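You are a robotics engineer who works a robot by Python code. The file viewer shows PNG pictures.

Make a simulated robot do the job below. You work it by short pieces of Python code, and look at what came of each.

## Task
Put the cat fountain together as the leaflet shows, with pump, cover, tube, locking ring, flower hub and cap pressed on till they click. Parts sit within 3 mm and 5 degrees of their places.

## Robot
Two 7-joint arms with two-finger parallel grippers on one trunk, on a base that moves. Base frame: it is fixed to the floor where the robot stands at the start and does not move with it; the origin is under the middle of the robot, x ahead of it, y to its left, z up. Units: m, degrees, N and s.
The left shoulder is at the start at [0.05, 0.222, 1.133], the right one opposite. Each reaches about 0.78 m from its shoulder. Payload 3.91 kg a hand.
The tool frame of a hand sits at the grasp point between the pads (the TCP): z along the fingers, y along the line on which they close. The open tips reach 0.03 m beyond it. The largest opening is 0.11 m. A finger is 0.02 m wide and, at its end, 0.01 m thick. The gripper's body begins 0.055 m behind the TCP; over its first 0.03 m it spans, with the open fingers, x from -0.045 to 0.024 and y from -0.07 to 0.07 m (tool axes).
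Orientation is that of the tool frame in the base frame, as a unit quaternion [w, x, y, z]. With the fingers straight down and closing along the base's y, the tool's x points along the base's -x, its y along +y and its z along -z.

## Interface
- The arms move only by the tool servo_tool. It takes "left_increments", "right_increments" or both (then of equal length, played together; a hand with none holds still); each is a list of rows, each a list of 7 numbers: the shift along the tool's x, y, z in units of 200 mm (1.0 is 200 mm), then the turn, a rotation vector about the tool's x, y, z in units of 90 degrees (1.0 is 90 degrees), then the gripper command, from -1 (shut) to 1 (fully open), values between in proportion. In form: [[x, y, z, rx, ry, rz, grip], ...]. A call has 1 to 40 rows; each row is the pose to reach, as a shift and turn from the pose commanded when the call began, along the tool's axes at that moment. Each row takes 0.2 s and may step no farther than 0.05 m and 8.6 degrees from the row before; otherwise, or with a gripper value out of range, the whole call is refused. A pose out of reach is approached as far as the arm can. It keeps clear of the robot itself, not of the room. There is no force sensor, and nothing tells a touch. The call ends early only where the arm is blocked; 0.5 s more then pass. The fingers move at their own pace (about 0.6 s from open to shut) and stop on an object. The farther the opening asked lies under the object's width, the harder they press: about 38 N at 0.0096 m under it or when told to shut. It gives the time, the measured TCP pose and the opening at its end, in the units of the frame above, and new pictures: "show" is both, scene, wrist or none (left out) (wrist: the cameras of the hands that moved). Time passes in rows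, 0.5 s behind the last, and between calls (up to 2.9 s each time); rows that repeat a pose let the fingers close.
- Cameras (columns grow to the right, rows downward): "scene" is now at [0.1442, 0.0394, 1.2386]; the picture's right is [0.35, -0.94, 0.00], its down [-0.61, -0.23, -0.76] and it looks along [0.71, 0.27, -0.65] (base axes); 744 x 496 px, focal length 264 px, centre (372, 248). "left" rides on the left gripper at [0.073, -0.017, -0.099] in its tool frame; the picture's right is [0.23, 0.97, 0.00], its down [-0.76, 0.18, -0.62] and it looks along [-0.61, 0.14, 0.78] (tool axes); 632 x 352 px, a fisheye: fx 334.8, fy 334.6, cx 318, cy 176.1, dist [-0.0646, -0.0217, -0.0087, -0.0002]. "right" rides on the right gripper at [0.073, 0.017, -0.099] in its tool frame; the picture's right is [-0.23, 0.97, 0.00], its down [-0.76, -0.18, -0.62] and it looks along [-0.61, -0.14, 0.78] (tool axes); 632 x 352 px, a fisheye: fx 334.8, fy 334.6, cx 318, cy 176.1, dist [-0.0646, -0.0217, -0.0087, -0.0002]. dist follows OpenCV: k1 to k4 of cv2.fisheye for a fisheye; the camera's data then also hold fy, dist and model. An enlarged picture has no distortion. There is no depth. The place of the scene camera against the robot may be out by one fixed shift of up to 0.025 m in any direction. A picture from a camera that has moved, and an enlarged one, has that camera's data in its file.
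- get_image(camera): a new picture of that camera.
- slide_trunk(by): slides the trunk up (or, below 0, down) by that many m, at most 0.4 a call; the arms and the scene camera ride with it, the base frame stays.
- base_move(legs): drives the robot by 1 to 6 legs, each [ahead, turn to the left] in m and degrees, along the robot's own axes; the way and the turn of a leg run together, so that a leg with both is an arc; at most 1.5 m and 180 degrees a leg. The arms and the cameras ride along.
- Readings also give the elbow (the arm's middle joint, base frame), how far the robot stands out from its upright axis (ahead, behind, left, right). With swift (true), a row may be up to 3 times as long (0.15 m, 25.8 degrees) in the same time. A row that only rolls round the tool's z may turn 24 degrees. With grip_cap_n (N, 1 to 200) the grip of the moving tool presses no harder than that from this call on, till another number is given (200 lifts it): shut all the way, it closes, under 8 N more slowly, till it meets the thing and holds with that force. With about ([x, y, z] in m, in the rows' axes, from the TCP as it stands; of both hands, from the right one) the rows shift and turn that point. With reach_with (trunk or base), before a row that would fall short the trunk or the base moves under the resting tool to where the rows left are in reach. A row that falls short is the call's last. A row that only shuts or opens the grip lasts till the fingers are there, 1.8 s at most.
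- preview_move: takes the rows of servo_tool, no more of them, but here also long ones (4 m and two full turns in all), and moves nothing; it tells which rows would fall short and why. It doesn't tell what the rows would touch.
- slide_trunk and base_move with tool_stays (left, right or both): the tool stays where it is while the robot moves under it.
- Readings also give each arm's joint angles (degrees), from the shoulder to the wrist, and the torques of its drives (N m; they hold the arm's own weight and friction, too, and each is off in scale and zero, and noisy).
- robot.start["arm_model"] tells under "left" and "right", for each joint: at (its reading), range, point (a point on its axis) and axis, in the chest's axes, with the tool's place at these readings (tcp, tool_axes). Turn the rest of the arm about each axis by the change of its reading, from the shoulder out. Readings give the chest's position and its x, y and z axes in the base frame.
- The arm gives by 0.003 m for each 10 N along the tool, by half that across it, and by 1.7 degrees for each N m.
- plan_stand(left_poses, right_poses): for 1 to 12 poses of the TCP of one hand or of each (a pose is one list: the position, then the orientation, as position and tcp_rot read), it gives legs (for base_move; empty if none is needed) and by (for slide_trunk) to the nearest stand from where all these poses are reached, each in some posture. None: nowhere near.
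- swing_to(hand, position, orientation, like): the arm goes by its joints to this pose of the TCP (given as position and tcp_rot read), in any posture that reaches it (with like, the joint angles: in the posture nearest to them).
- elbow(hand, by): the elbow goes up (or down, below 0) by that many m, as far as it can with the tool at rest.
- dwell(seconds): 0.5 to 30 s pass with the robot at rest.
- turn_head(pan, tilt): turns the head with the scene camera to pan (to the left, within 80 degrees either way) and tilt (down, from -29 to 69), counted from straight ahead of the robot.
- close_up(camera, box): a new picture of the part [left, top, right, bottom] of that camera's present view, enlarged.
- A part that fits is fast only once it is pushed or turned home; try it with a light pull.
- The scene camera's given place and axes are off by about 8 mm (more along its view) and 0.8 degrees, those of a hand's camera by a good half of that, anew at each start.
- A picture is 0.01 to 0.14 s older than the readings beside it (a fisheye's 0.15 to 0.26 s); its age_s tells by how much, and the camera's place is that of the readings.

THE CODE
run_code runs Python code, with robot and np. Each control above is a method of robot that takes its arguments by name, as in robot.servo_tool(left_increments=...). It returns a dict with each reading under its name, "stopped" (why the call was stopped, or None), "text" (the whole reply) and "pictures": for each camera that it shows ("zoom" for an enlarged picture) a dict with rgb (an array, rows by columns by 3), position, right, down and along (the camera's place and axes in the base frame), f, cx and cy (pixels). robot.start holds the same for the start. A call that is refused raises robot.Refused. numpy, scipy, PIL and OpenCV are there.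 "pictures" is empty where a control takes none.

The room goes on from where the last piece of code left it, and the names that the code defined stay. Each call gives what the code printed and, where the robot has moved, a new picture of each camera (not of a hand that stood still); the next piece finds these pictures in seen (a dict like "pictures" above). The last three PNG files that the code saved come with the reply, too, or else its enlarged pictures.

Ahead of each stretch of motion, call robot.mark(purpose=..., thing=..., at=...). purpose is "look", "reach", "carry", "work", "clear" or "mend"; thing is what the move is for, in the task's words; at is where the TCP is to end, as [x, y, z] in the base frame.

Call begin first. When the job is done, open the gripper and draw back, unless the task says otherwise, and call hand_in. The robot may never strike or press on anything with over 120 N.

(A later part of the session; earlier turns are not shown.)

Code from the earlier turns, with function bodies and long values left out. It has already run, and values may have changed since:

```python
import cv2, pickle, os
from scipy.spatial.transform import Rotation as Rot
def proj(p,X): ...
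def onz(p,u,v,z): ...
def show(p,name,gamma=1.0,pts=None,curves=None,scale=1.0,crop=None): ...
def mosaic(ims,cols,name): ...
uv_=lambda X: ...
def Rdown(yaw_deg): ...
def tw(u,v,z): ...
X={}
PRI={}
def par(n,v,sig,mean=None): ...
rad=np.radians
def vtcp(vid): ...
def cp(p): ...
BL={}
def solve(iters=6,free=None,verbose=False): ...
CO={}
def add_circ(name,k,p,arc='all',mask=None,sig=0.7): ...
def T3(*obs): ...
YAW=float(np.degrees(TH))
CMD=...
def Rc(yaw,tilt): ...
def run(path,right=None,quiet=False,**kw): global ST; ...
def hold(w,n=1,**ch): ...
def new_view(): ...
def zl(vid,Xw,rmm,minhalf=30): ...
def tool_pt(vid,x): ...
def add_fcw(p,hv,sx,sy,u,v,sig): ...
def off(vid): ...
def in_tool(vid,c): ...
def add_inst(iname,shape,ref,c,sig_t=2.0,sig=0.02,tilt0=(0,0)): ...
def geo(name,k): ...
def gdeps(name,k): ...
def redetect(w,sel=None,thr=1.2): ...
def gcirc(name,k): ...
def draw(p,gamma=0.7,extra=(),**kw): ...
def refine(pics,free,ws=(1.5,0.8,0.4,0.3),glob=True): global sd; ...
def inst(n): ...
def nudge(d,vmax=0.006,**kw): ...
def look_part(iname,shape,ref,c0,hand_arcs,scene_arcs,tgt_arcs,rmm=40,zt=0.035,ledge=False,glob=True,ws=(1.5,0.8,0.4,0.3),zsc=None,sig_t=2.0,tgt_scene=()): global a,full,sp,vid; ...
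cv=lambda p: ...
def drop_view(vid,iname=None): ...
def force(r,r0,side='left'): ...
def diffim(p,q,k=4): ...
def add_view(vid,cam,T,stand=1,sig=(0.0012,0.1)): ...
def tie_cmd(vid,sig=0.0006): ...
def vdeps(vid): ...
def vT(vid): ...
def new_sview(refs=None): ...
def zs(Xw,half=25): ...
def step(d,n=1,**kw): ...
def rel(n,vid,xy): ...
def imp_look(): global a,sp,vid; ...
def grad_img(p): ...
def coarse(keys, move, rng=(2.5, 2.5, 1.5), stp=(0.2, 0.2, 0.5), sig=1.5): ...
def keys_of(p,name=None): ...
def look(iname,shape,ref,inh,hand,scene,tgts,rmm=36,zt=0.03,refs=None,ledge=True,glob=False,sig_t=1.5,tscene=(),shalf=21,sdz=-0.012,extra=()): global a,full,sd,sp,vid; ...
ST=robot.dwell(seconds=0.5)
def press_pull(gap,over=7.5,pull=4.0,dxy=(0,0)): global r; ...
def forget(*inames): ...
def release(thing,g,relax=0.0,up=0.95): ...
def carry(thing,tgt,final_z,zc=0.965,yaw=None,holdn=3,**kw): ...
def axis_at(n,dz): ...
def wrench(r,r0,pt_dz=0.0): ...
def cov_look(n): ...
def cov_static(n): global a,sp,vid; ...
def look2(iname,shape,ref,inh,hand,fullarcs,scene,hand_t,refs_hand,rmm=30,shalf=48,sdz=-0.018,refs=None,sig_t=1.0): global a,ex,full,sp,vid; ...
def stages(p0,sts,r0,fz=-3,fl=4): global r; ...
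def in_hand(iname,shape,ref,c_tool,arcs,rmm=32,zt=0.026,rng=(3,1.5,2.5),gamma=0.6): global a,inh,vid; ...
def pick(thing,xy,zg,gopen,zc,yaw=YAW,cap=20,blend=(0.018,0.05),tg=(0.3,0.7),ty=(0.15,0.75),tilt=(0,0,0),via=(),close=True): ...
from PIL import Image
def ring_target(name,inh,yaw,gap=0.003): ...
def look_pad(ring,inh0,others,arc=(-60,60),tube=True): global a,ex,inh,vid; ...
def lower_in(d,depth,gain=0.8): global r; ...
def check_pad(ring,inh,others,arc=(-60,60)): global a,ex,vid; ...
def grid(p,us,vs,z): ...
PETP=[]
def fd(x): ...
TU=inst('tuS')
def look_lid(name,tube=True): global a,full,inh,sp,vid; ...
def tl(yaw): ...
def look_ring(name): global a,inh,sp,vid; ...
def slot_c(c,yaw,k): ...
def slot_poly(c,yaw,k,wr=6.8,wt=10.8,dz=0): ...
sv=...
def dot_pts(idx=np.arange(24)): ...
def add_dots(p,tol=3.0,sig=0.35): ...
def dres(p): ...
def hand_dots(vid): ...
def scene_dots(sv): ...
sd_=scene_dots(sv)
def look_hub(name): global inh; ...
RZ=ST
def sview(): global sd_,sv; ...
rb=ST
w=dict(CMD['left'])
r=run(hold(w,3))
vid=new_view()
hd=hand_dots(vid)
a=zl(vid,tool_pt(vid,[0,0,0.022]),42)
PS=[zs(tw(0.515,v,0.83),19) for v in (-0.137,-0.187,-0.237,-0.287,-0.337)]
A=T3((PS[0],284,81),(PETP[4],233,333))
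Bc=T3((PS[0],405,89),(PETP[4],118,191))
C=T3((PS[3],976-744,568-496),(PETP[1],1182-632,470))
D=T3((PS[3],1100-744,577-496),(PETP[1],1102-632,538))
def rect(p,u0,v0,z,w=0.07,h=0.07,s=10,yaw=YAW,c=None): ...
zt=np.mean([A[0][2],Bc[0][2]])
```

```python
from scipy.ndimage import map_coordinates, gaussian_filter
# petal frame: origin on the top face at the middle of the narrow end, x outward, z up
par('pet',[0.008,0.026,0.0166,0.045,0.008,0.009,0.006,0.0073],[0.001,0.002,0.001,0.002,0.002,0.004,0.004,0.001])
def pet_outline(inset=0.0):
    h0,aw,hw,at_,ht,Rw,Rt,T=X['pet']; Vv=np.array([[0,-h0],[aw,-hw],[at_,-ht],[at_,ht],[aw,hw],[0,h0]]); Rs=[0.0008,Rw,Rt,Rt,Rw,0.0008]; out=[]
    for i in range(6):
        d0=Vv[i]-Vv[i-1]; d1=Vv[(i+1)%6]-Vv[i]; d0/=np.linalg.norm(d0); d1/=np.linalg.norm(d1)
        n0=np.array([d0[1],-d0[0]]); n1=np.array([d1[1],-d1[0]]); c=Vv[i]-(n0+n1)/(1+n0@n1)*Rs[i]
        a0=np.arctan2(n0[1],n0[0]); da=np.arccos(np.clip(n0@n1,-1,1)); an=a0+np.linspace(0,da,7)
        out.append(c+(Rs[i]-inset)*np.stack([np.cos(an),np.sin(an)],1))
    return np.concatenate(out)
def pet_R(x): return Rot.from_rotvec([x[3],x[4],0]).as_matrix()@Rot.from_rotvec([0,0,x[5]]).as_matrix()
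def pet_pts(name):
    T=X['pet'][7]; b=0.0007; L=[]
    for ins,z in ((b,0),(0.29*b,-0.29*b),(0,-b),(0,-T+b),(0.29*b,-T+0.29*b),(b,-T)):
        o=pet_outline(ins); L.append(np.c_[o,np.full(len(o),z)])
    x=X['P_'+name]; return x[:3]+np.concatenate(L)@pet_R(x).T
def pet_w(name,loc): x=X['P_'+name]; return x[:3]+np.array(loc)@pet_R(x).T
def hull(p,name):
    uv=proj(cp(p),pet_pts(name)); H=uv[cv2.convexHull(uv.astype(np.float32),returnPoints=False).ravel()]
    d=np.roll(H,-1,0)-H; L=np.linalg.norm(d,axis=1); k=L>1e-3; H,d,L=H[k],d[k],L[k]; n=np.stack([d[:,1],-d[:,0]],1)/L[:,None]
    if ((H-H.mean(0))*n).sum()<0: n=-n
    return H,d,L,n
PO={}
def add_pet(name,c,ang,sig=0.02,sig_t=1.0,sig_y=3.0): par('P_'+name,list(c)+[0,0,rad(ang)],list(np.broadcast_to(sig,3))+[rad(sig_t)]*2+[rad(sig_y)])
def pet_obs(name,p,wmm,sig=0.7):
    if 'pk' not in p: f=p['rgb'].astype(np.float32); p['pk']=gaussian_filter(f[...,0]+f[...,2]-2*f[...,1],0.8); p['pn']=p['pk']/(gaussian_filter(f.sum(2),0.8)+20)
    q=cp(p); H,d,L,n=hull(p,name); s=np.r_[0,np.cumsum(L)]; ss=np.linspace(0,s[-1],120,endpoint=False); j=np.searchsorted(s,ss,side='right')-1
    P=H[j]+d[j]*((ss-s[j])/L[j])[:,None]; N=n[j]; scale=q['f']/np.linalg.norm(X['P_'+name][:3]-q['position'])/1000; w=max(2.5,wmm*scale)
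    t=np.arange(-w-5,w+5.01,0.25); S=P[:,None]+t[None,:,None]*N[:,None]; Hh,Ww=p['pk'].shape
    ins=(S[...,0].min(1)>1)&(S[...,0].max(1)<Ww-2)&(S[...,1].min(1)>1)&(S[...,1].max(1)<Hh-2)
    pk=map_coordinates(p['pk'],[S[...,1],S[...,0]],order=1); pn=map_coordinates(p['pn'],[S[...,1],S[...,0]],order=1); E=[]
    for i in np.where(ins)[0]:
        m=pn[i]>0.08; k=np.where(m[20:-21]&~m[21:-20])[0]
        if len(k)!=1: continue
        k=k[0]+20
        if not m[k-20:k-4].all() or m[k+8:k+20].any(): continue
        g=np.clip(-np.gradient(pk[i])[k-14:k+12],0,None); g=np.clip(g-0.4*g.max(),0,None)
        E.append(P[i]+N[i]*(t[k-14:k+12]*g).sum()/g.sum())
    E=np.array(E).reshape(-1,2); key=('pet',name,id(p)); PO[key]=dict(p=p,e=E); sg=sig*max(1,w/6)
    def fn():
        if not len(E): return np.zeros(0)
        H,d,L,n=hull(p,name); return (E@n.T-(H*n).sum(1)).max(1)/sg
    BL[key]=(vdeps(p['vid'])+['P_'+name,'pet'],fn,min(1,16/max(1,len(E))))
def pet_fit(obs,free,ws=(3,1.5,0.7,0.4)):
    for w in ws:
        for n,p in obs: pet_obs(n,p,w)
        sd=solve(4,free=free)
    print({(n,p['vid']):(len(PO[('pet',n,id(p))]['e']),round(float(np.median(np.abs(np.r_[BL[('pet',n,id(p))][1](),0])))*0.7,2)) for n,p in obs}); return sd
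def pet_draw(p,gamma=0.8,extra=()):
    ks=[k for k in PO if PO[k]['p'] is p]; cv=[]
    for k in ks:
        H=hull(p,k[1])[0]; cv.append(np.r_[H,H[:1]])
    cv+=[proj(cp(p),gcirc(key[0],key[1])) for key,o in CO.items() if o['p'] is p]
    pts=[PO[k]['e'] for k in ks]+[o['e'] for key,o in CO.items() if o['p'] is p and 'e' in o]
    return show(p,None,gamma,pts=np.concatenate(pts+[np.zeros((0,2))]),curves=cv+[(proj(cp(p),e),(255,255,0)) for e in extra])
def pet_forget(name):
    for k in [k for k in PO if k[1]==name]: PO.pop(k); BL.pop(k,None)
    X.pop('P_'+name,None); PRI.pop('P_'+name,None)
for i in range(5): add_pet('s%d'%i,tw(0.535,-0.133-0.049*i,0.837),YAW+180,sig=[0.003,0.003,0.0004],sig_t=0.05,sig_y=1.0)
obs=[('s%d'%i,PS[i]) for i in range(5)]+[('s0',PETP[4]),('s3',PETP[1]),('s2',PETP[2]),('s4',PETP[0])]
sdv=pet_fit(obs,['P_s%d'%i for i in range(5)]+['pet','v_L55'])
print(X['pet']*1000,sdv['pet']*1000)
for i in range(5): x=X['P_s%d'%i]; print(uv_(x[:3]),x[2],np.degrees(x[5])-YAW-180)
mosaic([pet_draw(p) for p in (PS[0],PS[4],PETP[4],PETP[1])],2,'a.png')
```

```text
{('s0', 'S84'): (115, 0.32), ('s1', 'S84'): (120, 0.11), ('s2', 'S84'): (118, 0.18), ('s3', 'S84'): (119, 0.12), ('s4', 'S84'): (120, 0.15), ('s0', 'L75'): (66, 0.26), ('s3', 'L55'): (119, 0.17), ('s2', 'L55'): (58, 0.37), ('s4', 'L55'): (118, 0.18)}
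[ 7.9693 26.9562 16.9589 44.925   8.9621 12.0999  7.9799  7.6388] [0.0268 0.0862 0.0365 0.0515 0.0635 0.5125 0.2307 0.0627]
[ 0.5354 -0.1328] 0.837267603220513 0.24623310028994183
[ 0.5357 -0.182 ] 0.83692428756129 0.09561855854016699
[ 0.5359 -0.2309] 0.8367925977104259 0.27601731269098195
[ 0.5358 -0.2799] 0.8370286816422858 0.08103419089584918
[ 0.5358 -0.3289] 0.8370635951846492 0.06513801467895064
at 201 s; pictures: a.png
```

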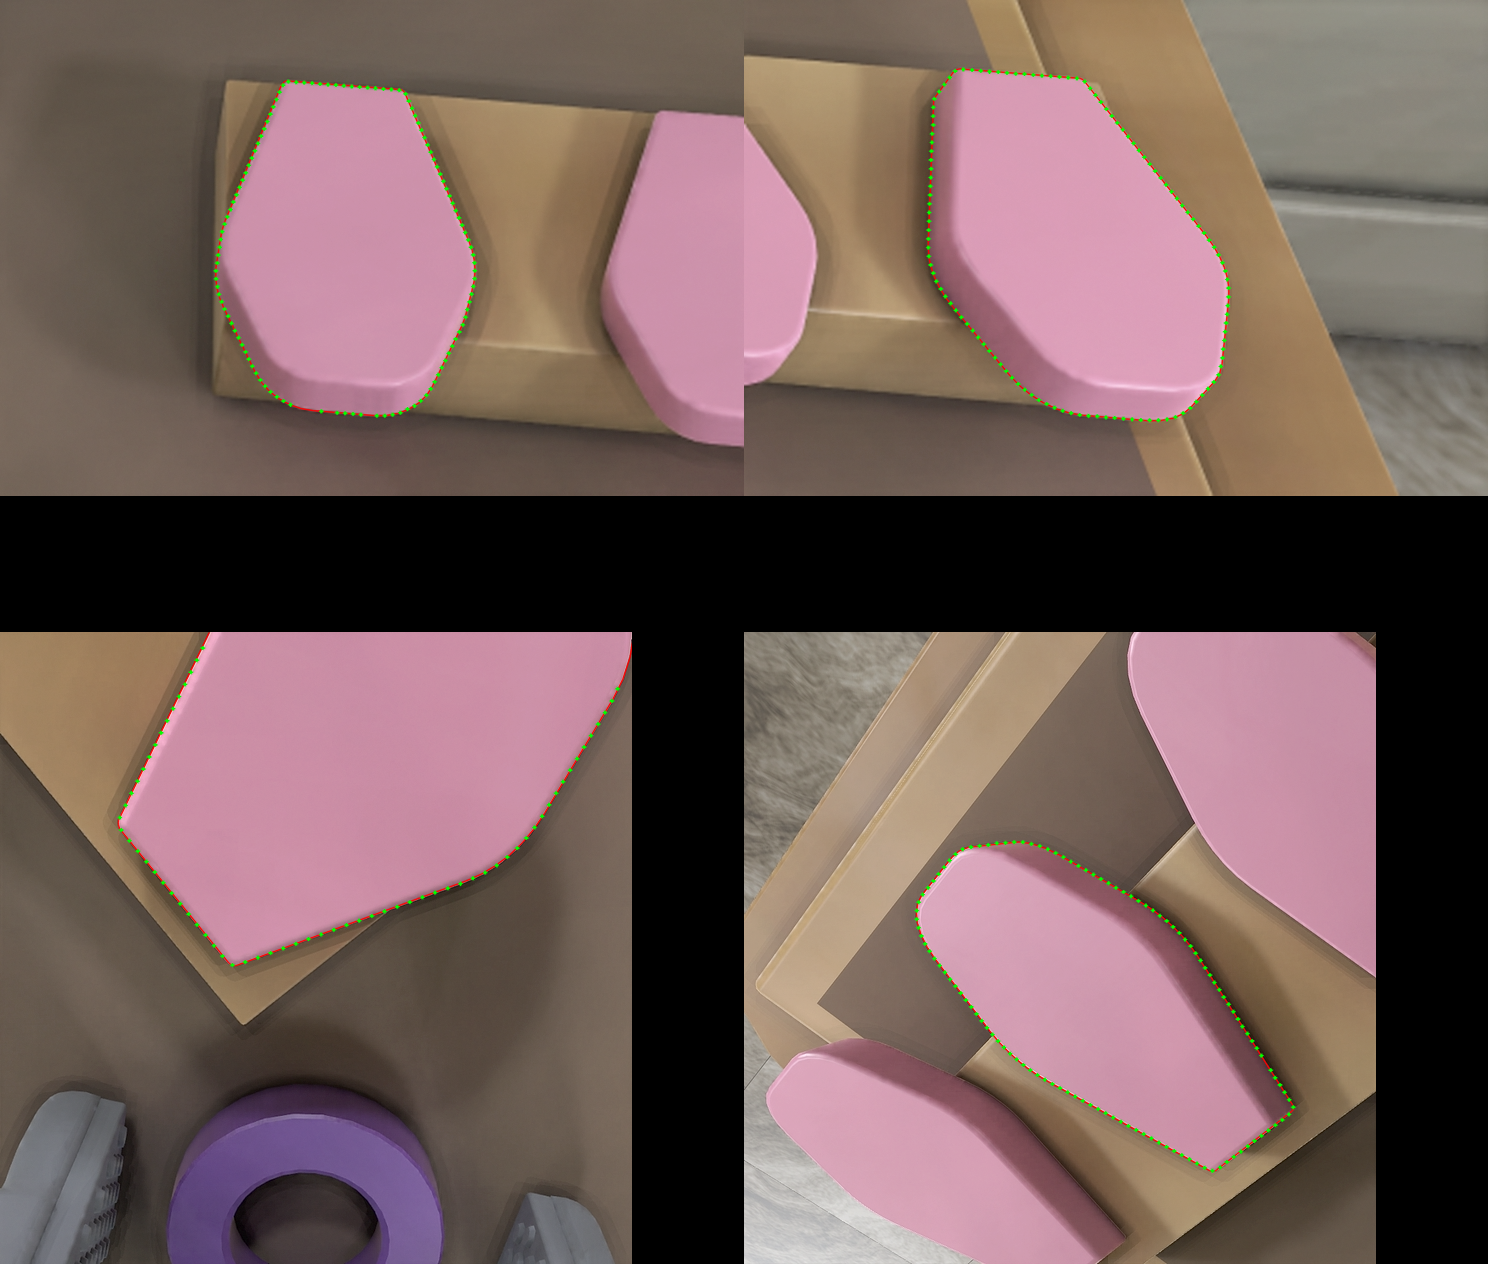

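```python
AG=0.030
def pet_in_tool(name,vid):
    T=vtcp(vid); x=X['P_'+name]; Rl=T[:3,:3].T@pet_R(x); return T[:3,:3].T@(x[:3]-T[:3,3]),Rl
def go_petal(i,yaw,zc,zg=0.8598,**kw):
    g=pet_w('s%d'%i,[AG,0,0]); k=dict(blend=(0.016,0.06),tg=(0.35,0.7),ty=(0.15,0.75)); k.update(kw)
    return pick('petal',g[:2],zg,0.0385,zc,yaw=yaw,tilt=tl(yaw),close=False,cap=25,**k)
def look_stand(i):
    global vid,a
    n='s%d'%i; vid=new_view(); a=zl(vid,pet_w(n,[0.023,0,0]),30)
    pet_fit([(n,a)],['v_'+vid],ws=(3,1.5,0.7,0.4)); c,Rl=pet_in_tool(n,vid)
    print('true-cmd',off(vid)*1000,'narrow end in tool',c*1000,'widest in tool',in_tool(vid,pet_w(n,[0.0264,0,0]))*1000,'tips over stand',(tool_pt(vid,[0,0,0.03])[2]-0.8292)*1000)
    Image.fromarray(pet_draw(a)).save('a.png')
release('flower hub',0.066,relax=2.0,up=0.978)
r=go_petal(0,YAW,0.978)
look_stand(0)
```

```text
t 204.9 stopped None | pos [0.5189 0.0596 0.8605] meas-cmd mm [-0.33  0.21  0.7 ] rot [ 0.58 -0.01  0.3 ] w 0.0389 q [59.1, 52.6, -72.6, 124.5, 70.5, -94.5, 106.9] chest z 1.1317
{('s0', 'L85'): (111, 0.18)}
true-cmd [-0.7473  0.9773  0.3439] narrow end in tool [-30.2607  -1.4401  22.9622] widest in tool [-3.8609 -1.4069 22.8744] tips over stand 0.9454167804622271
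at 205 s; pictures: scene, left, a.png
```

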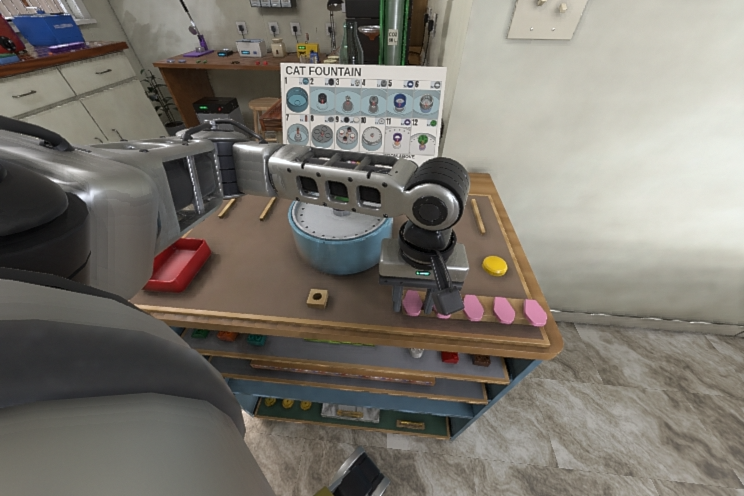

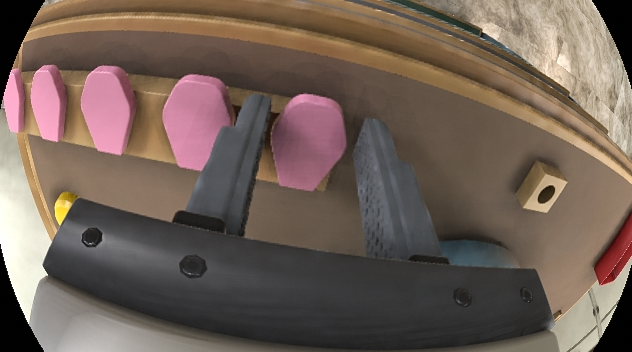

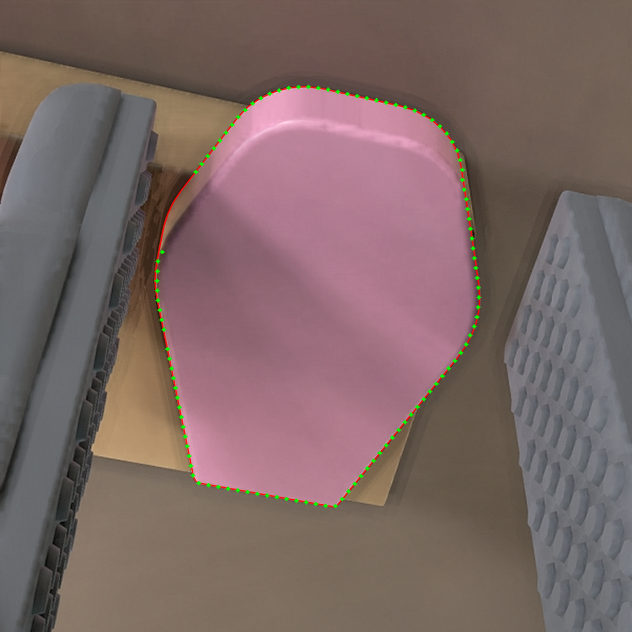

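```python
print(ST['left_elbow'])
HC=inst('hbB').copy(); HC[:2]=(HC[:2]+TU[:2])/2; HYAW=YAW; R_IN=0.014
def close_petal(i):
    global r,pin_c,pin_R
    n='s%d'%i; c=in_tool(vid,pet_w(n,[0.0264,0,0])); w=dict(CMD['left']); R=Rdown(w['yaw'])
    rows=[]
    if abs(c[1])>0.0005: w['p']=w['p']+R[:,1]*c[1]*0.85; rows=[dict(w),dict(w)]
    r=run(rows+[dict(w,g=0.0)],grip_cap_n=25)
    pin_c,pin_R=pet_in_tool(n,vid); pin_c[1]-=c[1]
    return 0.029<r['left_width']<0.034
def petal_target(k,yaw,gap):
    an=rad(HYAW+180+72*k); ne=HC+R_IN*np.array([np.cos(an),np.sin(an),0])+[0,0,0.008+gap]
    return ne-Rc(yaw,tl(yaw))@pin_c
if close_petal(0):
    tgt=petal_target(0,YAW,0.014)+[0.0004,0.0003,0]; print(tgt)
    r=carry('petal',tgt,tgt[2]-0.014,zc=0.996,yaw=YAW,blend=[0.06,0.01],v0=0.005)
    vid=new_view(); hd=hand_dots(vid); solve(4,free=['v_'+vid]); print([dres(p) for p in hd],off(vid)*1000); sview()
    a=zl(vid,tool_pt(vid,[-0.015,0,0.03]),42); sp=zs(HC+[0,0,0.008],22); ss=zs(pet_w('s0',[0.015,0,-0.008]),15)
    mosaic([show(p,None,0.8) for p in (a,sp,ss)],2,'a.png')
```

```text
[0.4774, 0.3423, 1.0352]
t 206.3 stopped None | pos [0.5202 0.0585 0.8596] meas-cmd mm [ 0.54  0.22 -0.2 ] rot [ 0.58 -0.01  0.3 ] w 0.0313 q [59.2, 52.1, -72.7, 124.2, 70.5, -94.6, 106.9] chest z 1.1317
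[0.5855 0.2387 0.9856]
t 209.4 stopped None | pos [0.5859 0.2373 0.9838] meas-cmd mm [ 0.35 -1.39 -1.76] rot [0.32 0.18 0.16] w 0.0312 q [69.3, 82.1, -59.8, 115.8, 91.7, -100.3, 71.5] chest z 1.1353
[(9, np.float64(0.1)), (9, np.float64(0.07))] [-0.4392 -0.9447 -1.9385]
at 209 s; pictures: scene, left, a.png
```

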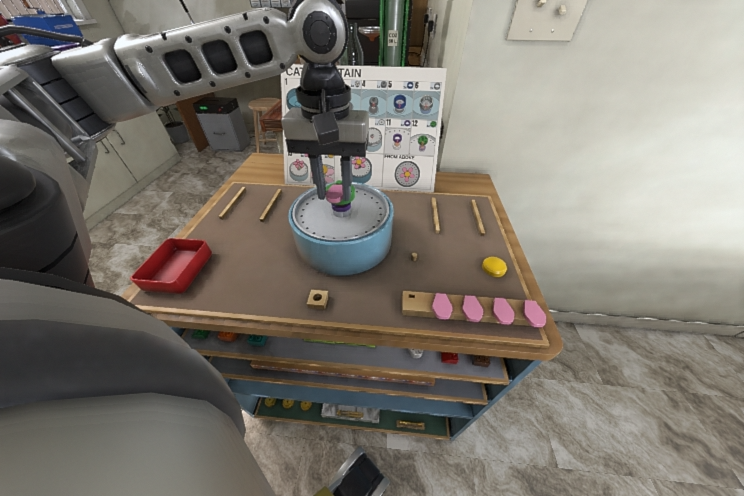

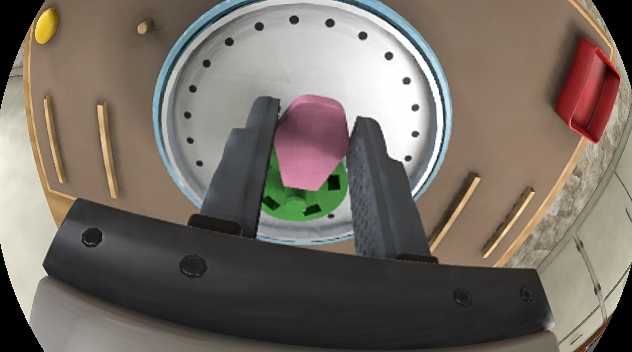

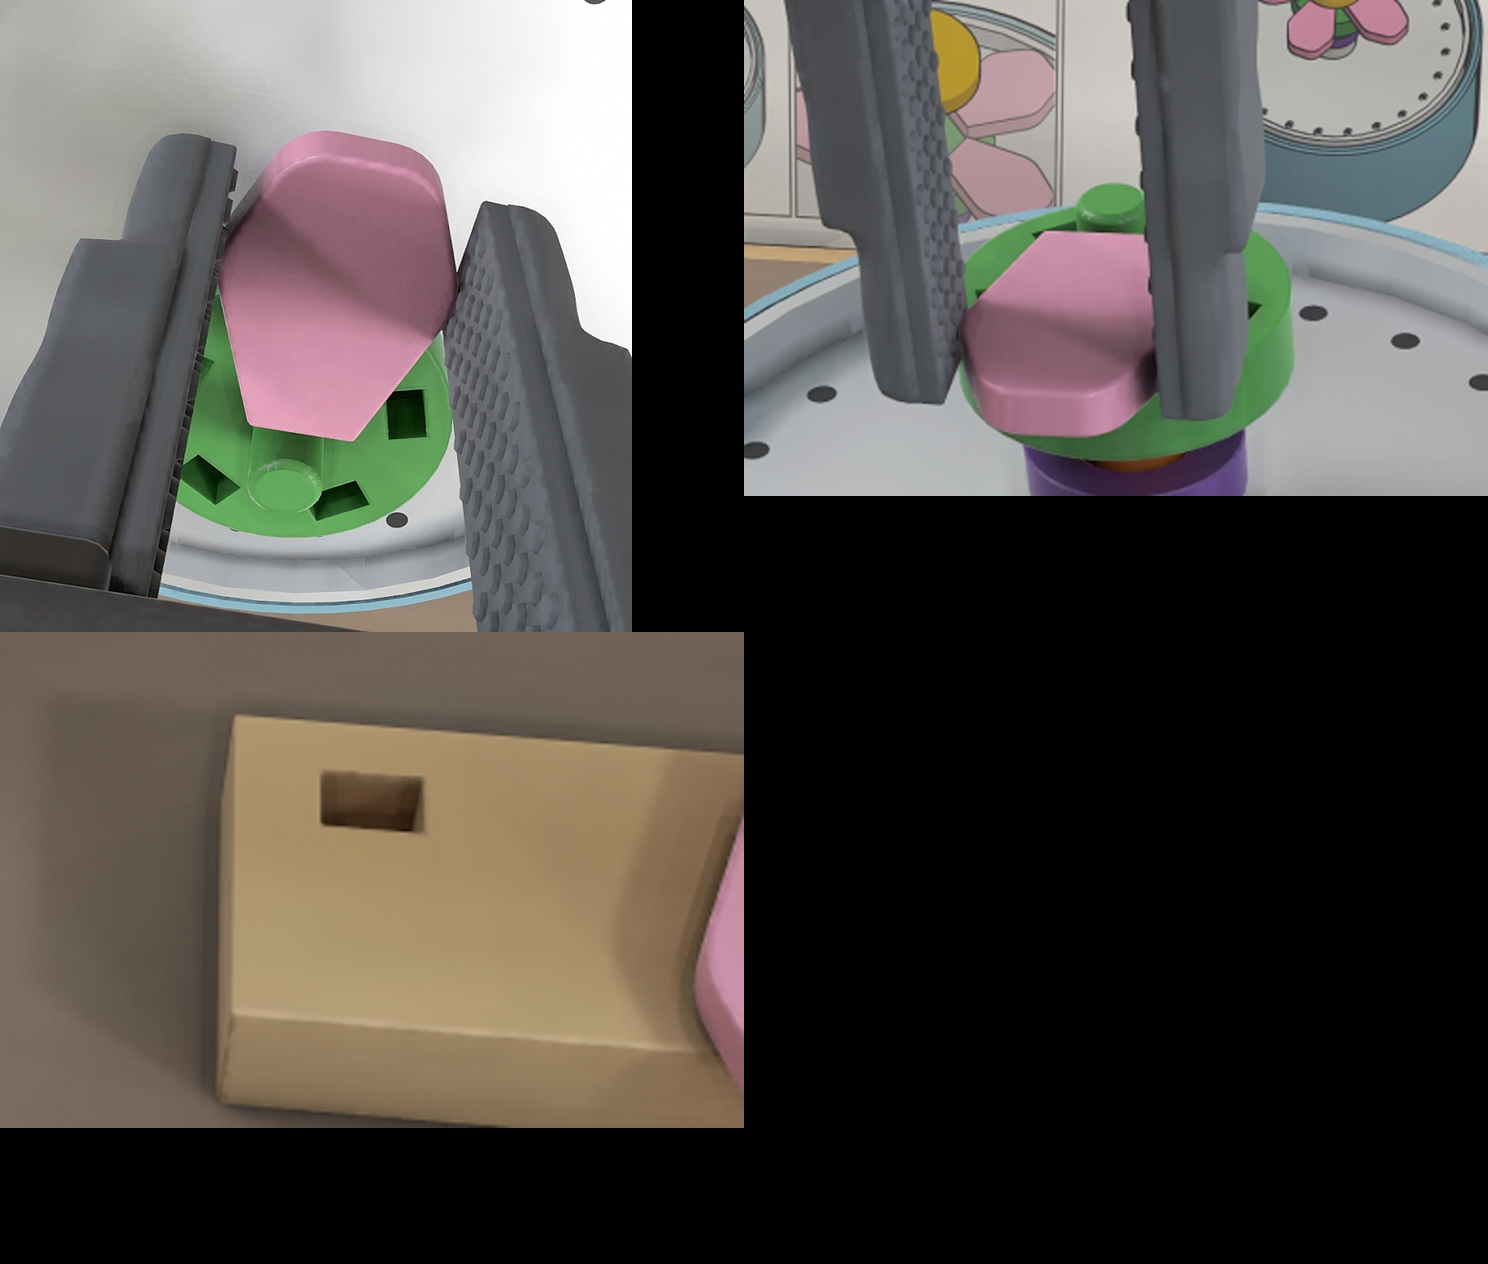

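```python
p1=zs(tw(0.515,-0.205,0.83),22); pet_fit([('s1',p1),('s2',p1)],['v_'+sv],ws=(1.5,0.7,0.4)); print(X['v_'+sv][:3]*1000,np.degrees(X['v_'+sv][3:]),dres(sd_))
q=cp(ss); P=np.array([onz(q,u,v,0.8292) for u,v in [(321,139),(424.5,144),(426,201),(321,193.5)]]); x=X['P_s0']; L=(P-x[:3])@pet_R(x); print(L*1000,L.mean(0)*1000)
print('corner now/before',onz(q,236,83,0.8292),onz(cp(PS[0]),228,80,0.8292))
add_inst('hbS','hub','top',inst('hbB'),0.5,sig=0.001)
add_circ('hbS','top',a,[(75,110),(165,235)]); add_circ('hbS','top',a,(165,275)); add_circ('hbS','pin',a,(100,260))
add_circ('hbS','top',sp,[(60,140)]); add_circ('hbS','bot',sp,(-20,80)); add_circ('hbS','pin',sp,(110,250))
refine([a,sp],['i_hbS'],ws=(0.8,0.5,0.3),glob=False); print(X['i_hbS'],(inst('hbS')-TU)*1000)
T=vtcp(vid); add_pet('h',tool_pt(vid,pin_c),CMD['left']['yaw']+180,sig=0.003,sig_t=2)
pet_fit([('h',a)],['P_h'],ws=(1.5,0.7,0.4)); print(X['P_h'][:3],np.degrees(X['P_h'][3:]))
pet_fit([('h',a),('h',sp)],['P_h','v_'+vid],ws=(1.0,0.6,0.4)); print(X['P_h'][:3],np.degrees(X['P_h'][3:]),off(vid)*1000)
ex=[slot_poly(inst('hbS'),YAW,k) for k in range(5)]
mosaic([pet_draw(a,extra=ex),pet_draw(sp,extra=ex)],2,'a.png')
```

```text
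{('s1', 'S86'): (119, 0.1), ('s2', 'S86'): (114, 0.13)}
[-0.4082 -0.0527  1.3179] [ 0.0342 -0.014  -0.0158] (16, np.float64(0.21))
[[ 1.6241 -5.2765 -8.0677]
 [ 1.2438  5.8991 -8.0677]
 [ 8.6325  5.8625 -8.0683]
 [ 8.7083 -5.3429 -8.0683]] [ 5.0522  0.2855 -8.068 ]
corner now/before [0.5464 0.0857 0.8292] [0.5464 0.0857 0.8292]
{('hbS', 'top', 'L86'): (24, 0.15), ('hbS', 'pin', 'L86'): (28, 0.43), ('hbS', 'top', 'S86'): (9, 0.38), ('hbS', 'bot', 'S86'): (20, 0.28), ('hbS', 'pin', 'S86'): (26, 0.11)}
[ 0.626   0.2544  0.941   0.0041 -0.0001] [-0.0485  0.032  14.4091]
{('h', 'L86'): (106, 0.15)}
[0.613  0.2493 0.9604] [ -0.1532  -0.1671 202.4435]
{('h', 'L86'): (105, 0.17), ('h', 'S86'): (88, 0.21)}
[0.6129 0.2492 0.9606] [ -0.4644   0.1806 202.631 ] [-0.3646 -0.9942 -1.9069]
at 209 s; pictures: a.png
```

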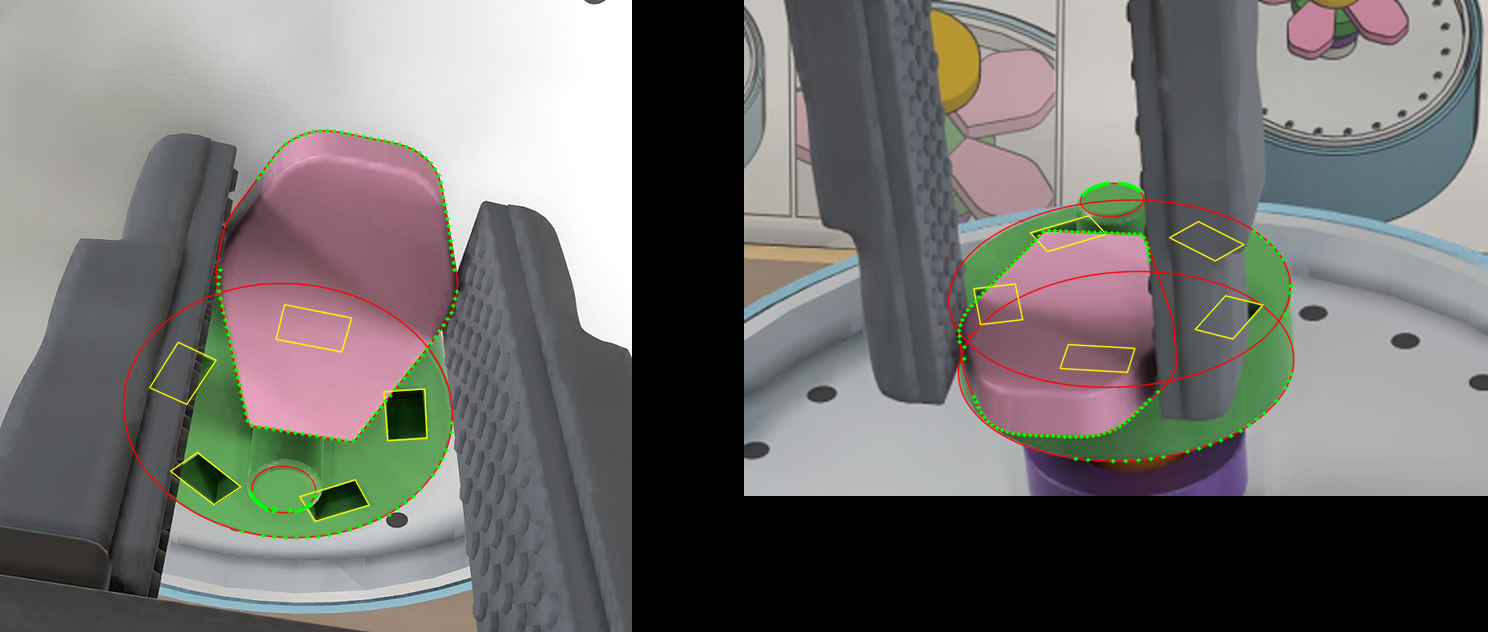

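```python
HC=inst('hbS').copy(); HC[2]=0.9409; R_IN=0.015; ATAB=0.005
def pet_err(name,k):
    s,an=slot_c(HC,HYAW,k); t=pet_w(name,[ATAB,0,-0.008]); dy=(np.degrees(X['P_'+name][5]-an)+180)%360-180
    er=np.array([np.cos(an),np.sin(an),0]); et=np.array([-er[1],er[0],0]); d=(t-s)*1000
    print('tab-slot mm',np.round(d,2),'radial %.2f tang %.2f'%(d@er,d@et),'yaw err %.2f'%dy,'tilt',np.round(np.degrees(X['P_'+name][3:5]),2)); return d,dy
def corrected(name,k,gain=0.85):
    d,dy=pet_err(name,k); w=dict(CMD['left']); t=pet_w(name,[ATAB,0,-0.008]); tc=vtcp(vid)[:3,3]
    rot=-dy if abs(dy)>0.5 else 0.0
    v=tc-t; v2=Rot.from_rotvec([0,0,rad(rot)]).apply(v)
    w['p']=w['p']+(v2-v)-gain*np.array([d[0],d[1],0])/1000; w['yaw']+=rot; return w,d[2]
w,gap=corrected('h',0); RZ=ST
r=run([dict(w,p=w['p']-[0,0,d/1000]) for d in (0.2,1.5,3.5,5,5)]); print(force(r,RZ))
def look_petal(k,name='h',scene=True,half=22):
    global vid,hd,a,sp,pin_c,pin_R
    if 'P_'+name in X and name=='h': pin_c,pin_R=pet_in_tool('h',vid); pet_forget('h')
    vid=new_view(); hd=hand_dots(vid); solve(4,free=['v_'+vid]); 
    for p in hd: add_dots(p,sig=0.5)
    solve(3,free=['v_'+vid]); sview(); T=vtcp(vid); Rw=T[:3,:3]@pin_R; c=tool_pt(vid,pin_c)
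    add_pet(name,c,np.degrees(np.arctan2(Rw[1,0],Rw[0,0])),sig=0.003,sig_t=2)
    a=zl(vid,pet_w(name,[0.016,0,-0.006]),42); sp=zs(HC+[0,0,0.006],half)
    pet_fit([(name,a)],['P_'+name],ws=(2,1,0.6,0.4)); pet_err(name,k)
    if scene: pet_fit([(name,a),(name,sp)],['P_'+name,'v_'+vid],ws=(1.0,0.6,0.4))
    print([dres(p) for p in hd+[sd_]],'true-cmd',off(vid)*1000); e=pet_err(name,k)
    ex=[slot_poly(HC,HYAW,j) for j in range(5)]
    mosaic([pet_draw(a,extra=ex),pet_draw(sp,extra=ex)],2,'a.png'); return e
look_petal(0)
```

```text
tab-slot mm [ 0.86  0.08 11.68] radial -0.83 tang 0.24 yaw err 1.37 tilt [-0.46  0.18]
t 210.5 stopped None | pos [0.5838 0.2393 0.9814] meas-cmd mm [-0.8   0.12  0.84] rot [ 0.23  0.04 -0.09] w 0.0312 q [68.8, 82.7, -60.0, 116.4, 91.5, -99.5, 69.9] chest z 1.1354
[-0.3  0.8 -4.5]
{('h', 'L87'): (105, 0.13)}
tab-slot mm [-0.43  0.51  8.63] radial 0.22 tang -0.63 yaw err -0.33 tilt [-0.28 -0.28]
{('h', 'L87'): (105, 0.17), ('h', 'S87'): (69, 0.19)}
[(9, np.float64(0.09)), (8, np.float64(0.06)), (17, np.float64(0.3))] true-cmd [-1.1125 -0.5624  0.2954]
tab-slot mm [-0.49  0.38  8.79] radial 0.32 tang -0.53 yaw err -0.19 tilt [-0.46  0.09]
at 211 s; pictures: scene, a.png
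```

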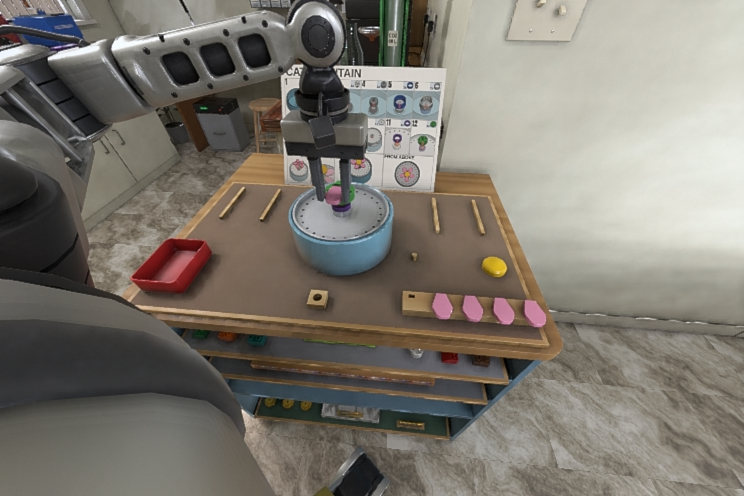

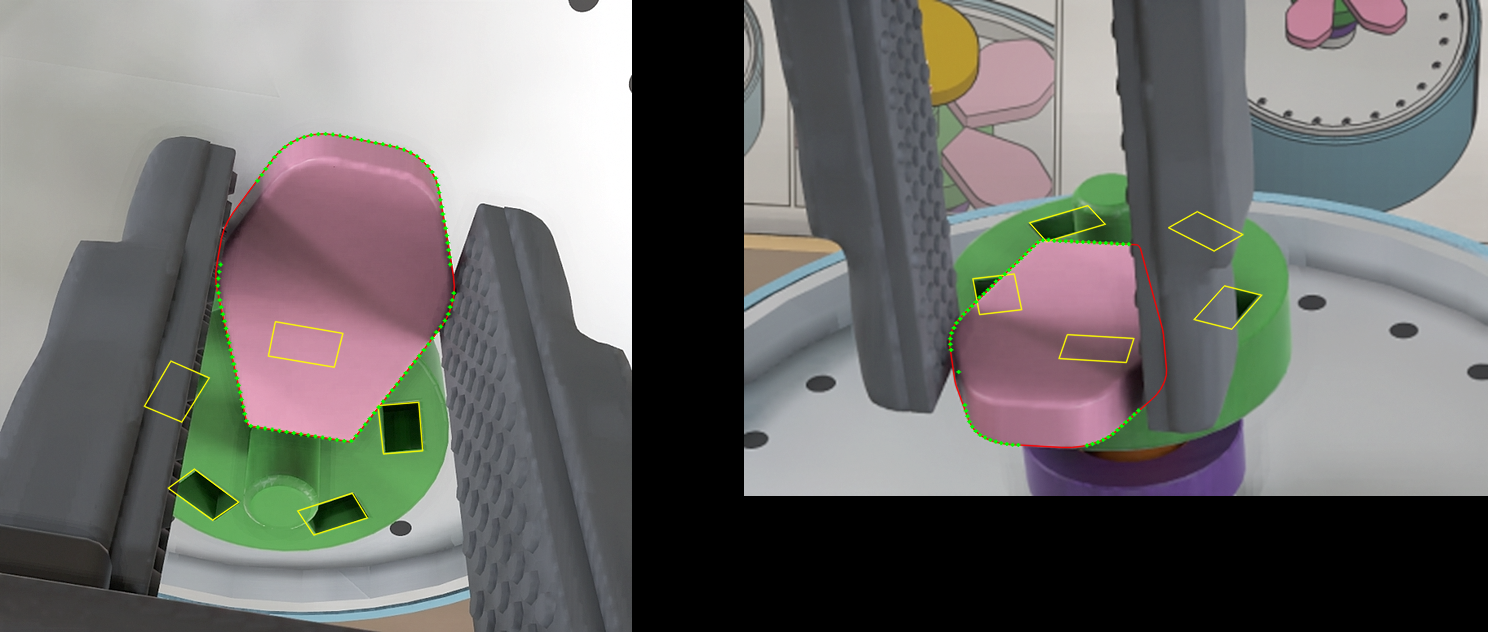

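```python
w,gap=corrected('h',0,gain=0.9)
r=run([dict(w,p=w['p']-[0,0,d/1000]) for d in (-0.3,0,1.5,3,3)]); f=force(r,RZ); print(f)
e=look_petal(0)
```

```text
tab-slot mm [-0.49  0.38  8.79] radial 0.32 tang -0.53 yaw err -0.19 tilt [-0.46  0.09]
t 211.6 stopped None | pos [0.5856 0.2391 0.9774] meas-cmd mm [ 0.56  0.26 -0.16] rot [0.3  0.29 0.02] w 0.0312 q [68.4, 82.5, -60.2, 116.0, 91.3, -99.1, 69.7] chest z 1.1352
[ 0.6  0.7 -1.8]
{('h', 'L88'): (106, 0.14)}
tab-slot mm [0.37 0.66 5.28] radial -0.58 tang -0.48 yaw err -0.35 tilt [-0.29 -0.11]
{('h', 'L88'): (104, 0.29), ('h', 'S88'): (64, 0.22)}
[(9, np.float64(0.12)), (8, np.float64(0.12)), (16, np.float64(0.23))] true-cmd [-0.6784 -0.1652  0.0411]
tab-slot mm [0.36 0.48 5.27] radial -0.50 tang -0.31 yaw err -0.18 tilt [-0.6   0.33]
at 212 s; pictures: scene, left, a.png
```

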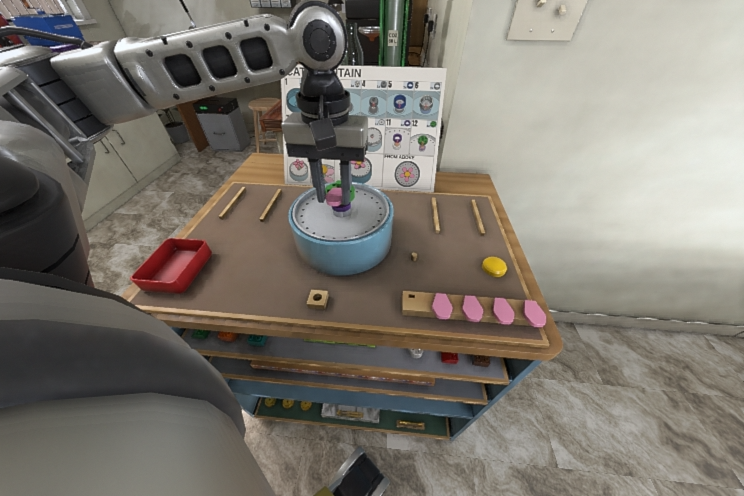

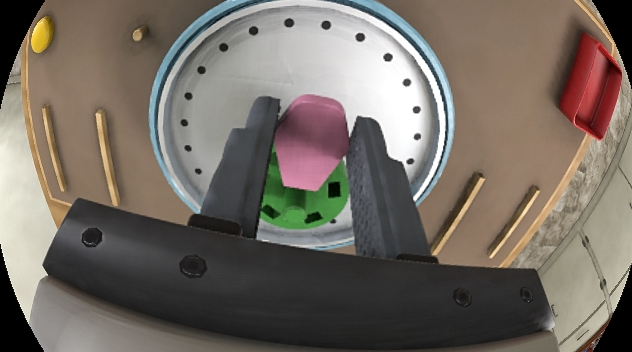

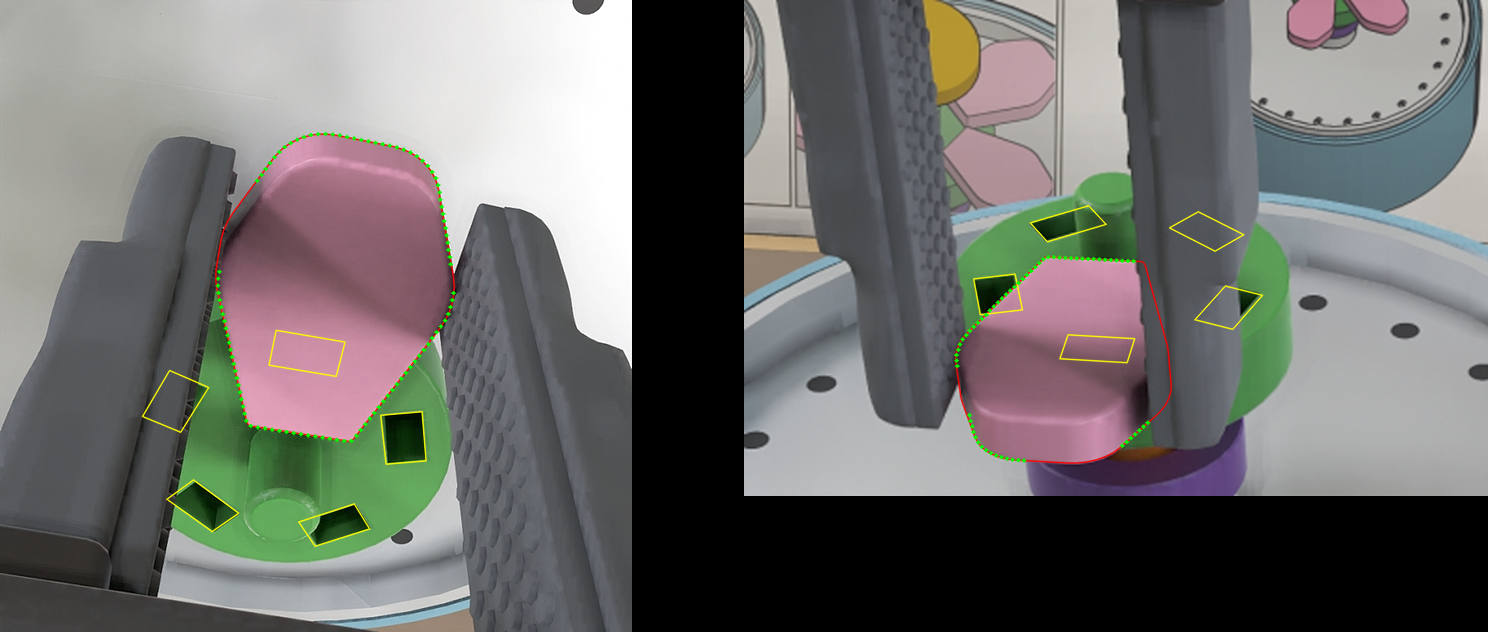

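```python
w,gap=corrected('h',0,gain=0.6); r1=ST
r=run([dict(w,p=w['p']-[0,0,d/1000]) for d in (2,4,gap+0.2,gap+0.2,gap+0.2)]); f=force(r,RZ); print(f)
e=look_petal(0)
```

```text
tab-slot mm [0.36 0.48 5.27] radial -0.50 tang -0.31 yaw err -0.18 tilt [-0.6   0.33]
t 212.7 stopped None | pos [0.5848 0.2381 0.9718] meas-cmd mm [-0.03 -0.46 -0.28] rot [0.32 0.17 0.02] w 0.0312 q [67.7, 82.6, -60.6, 116.2, 90.7, -98.2, 69.8] chest z 1.1353
[-0.2  0.6 -0.5]
{('h', 'L89'): (105, 0.14)}
tab-slot mm [ 0.61  0.51 -0.3 ] radial -0.75 tang -0.26 yaw err -0.26 tilt [-0.22 -0.14]
{('h', 'L89'): (104, 0.22), ('h', 'S89'): (52, 0.18)}
[(9, np.float64(0.08)), (8, np.float64(0.1)), (16, np.float64(0.22))] true-cmd [-0.2029 -0.0192 -0.2051]
tab-slot mm [ 0.55  0.34 -0.12] radial -0.64 tang -0.12 yaw err -0.11 tilt [-0.44  0.21]
at 213 s; pictures: scene, left, a.png
```

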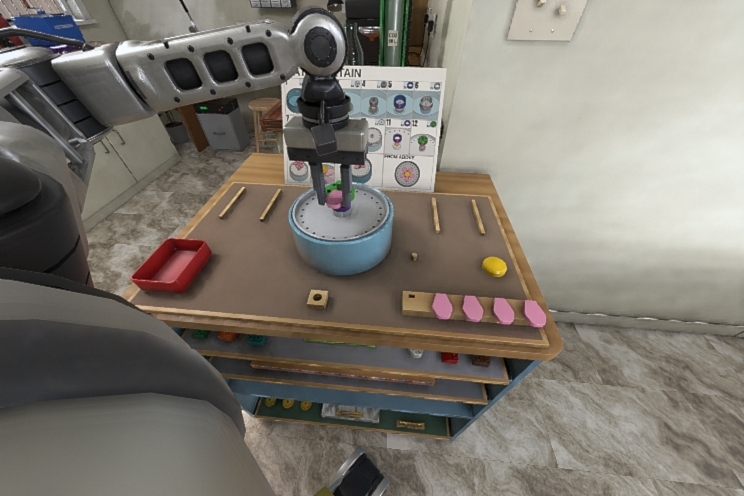

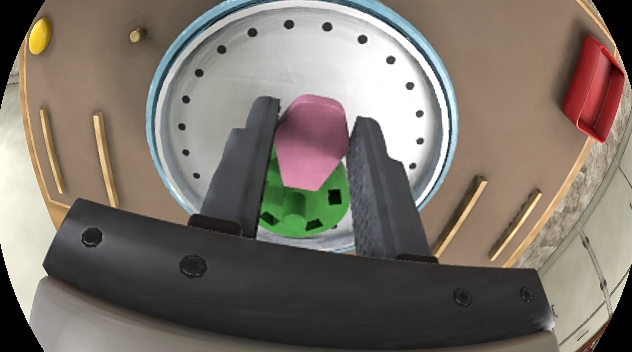

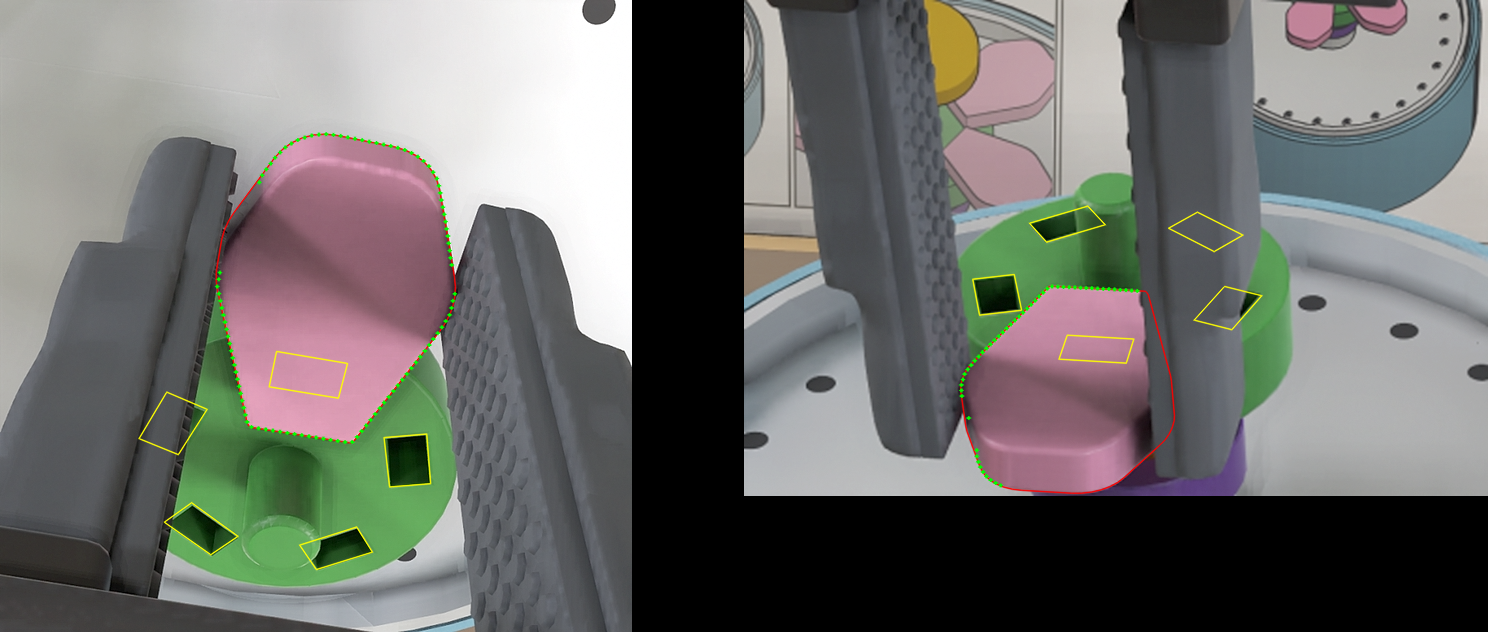

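```python
ATAB=0.0053; R_IN=0.020-ATAB
release('petal',0.0385,up=0.99)
r=go_petal(1,YAW,0.992,blend=(0.01,0.07))
look_stand(1)
```

```text
t 216.6 stopped None | pos [0.538  0.014  0.8606] meas-cmd mm [0.73 0.21 0.8 ] rot [ 0.58 -0.01 -0.17] w 0.038 q [69.4, 43.8, -83.1, 115.7, 73.5, -90.1, 109.0] chest z 1.1367
{('s1', 'L90'): (109, 0.17)}
true-cmd [ 0.7263 -0.0016  0.8825] narrow end in tool [-29.2464   0.1852  23.8546] widest in tool [-2.8469  0.0545 23.7679] tips over stand 1.483994206824435
at 217 s; pictures: scene, left, a.png
```

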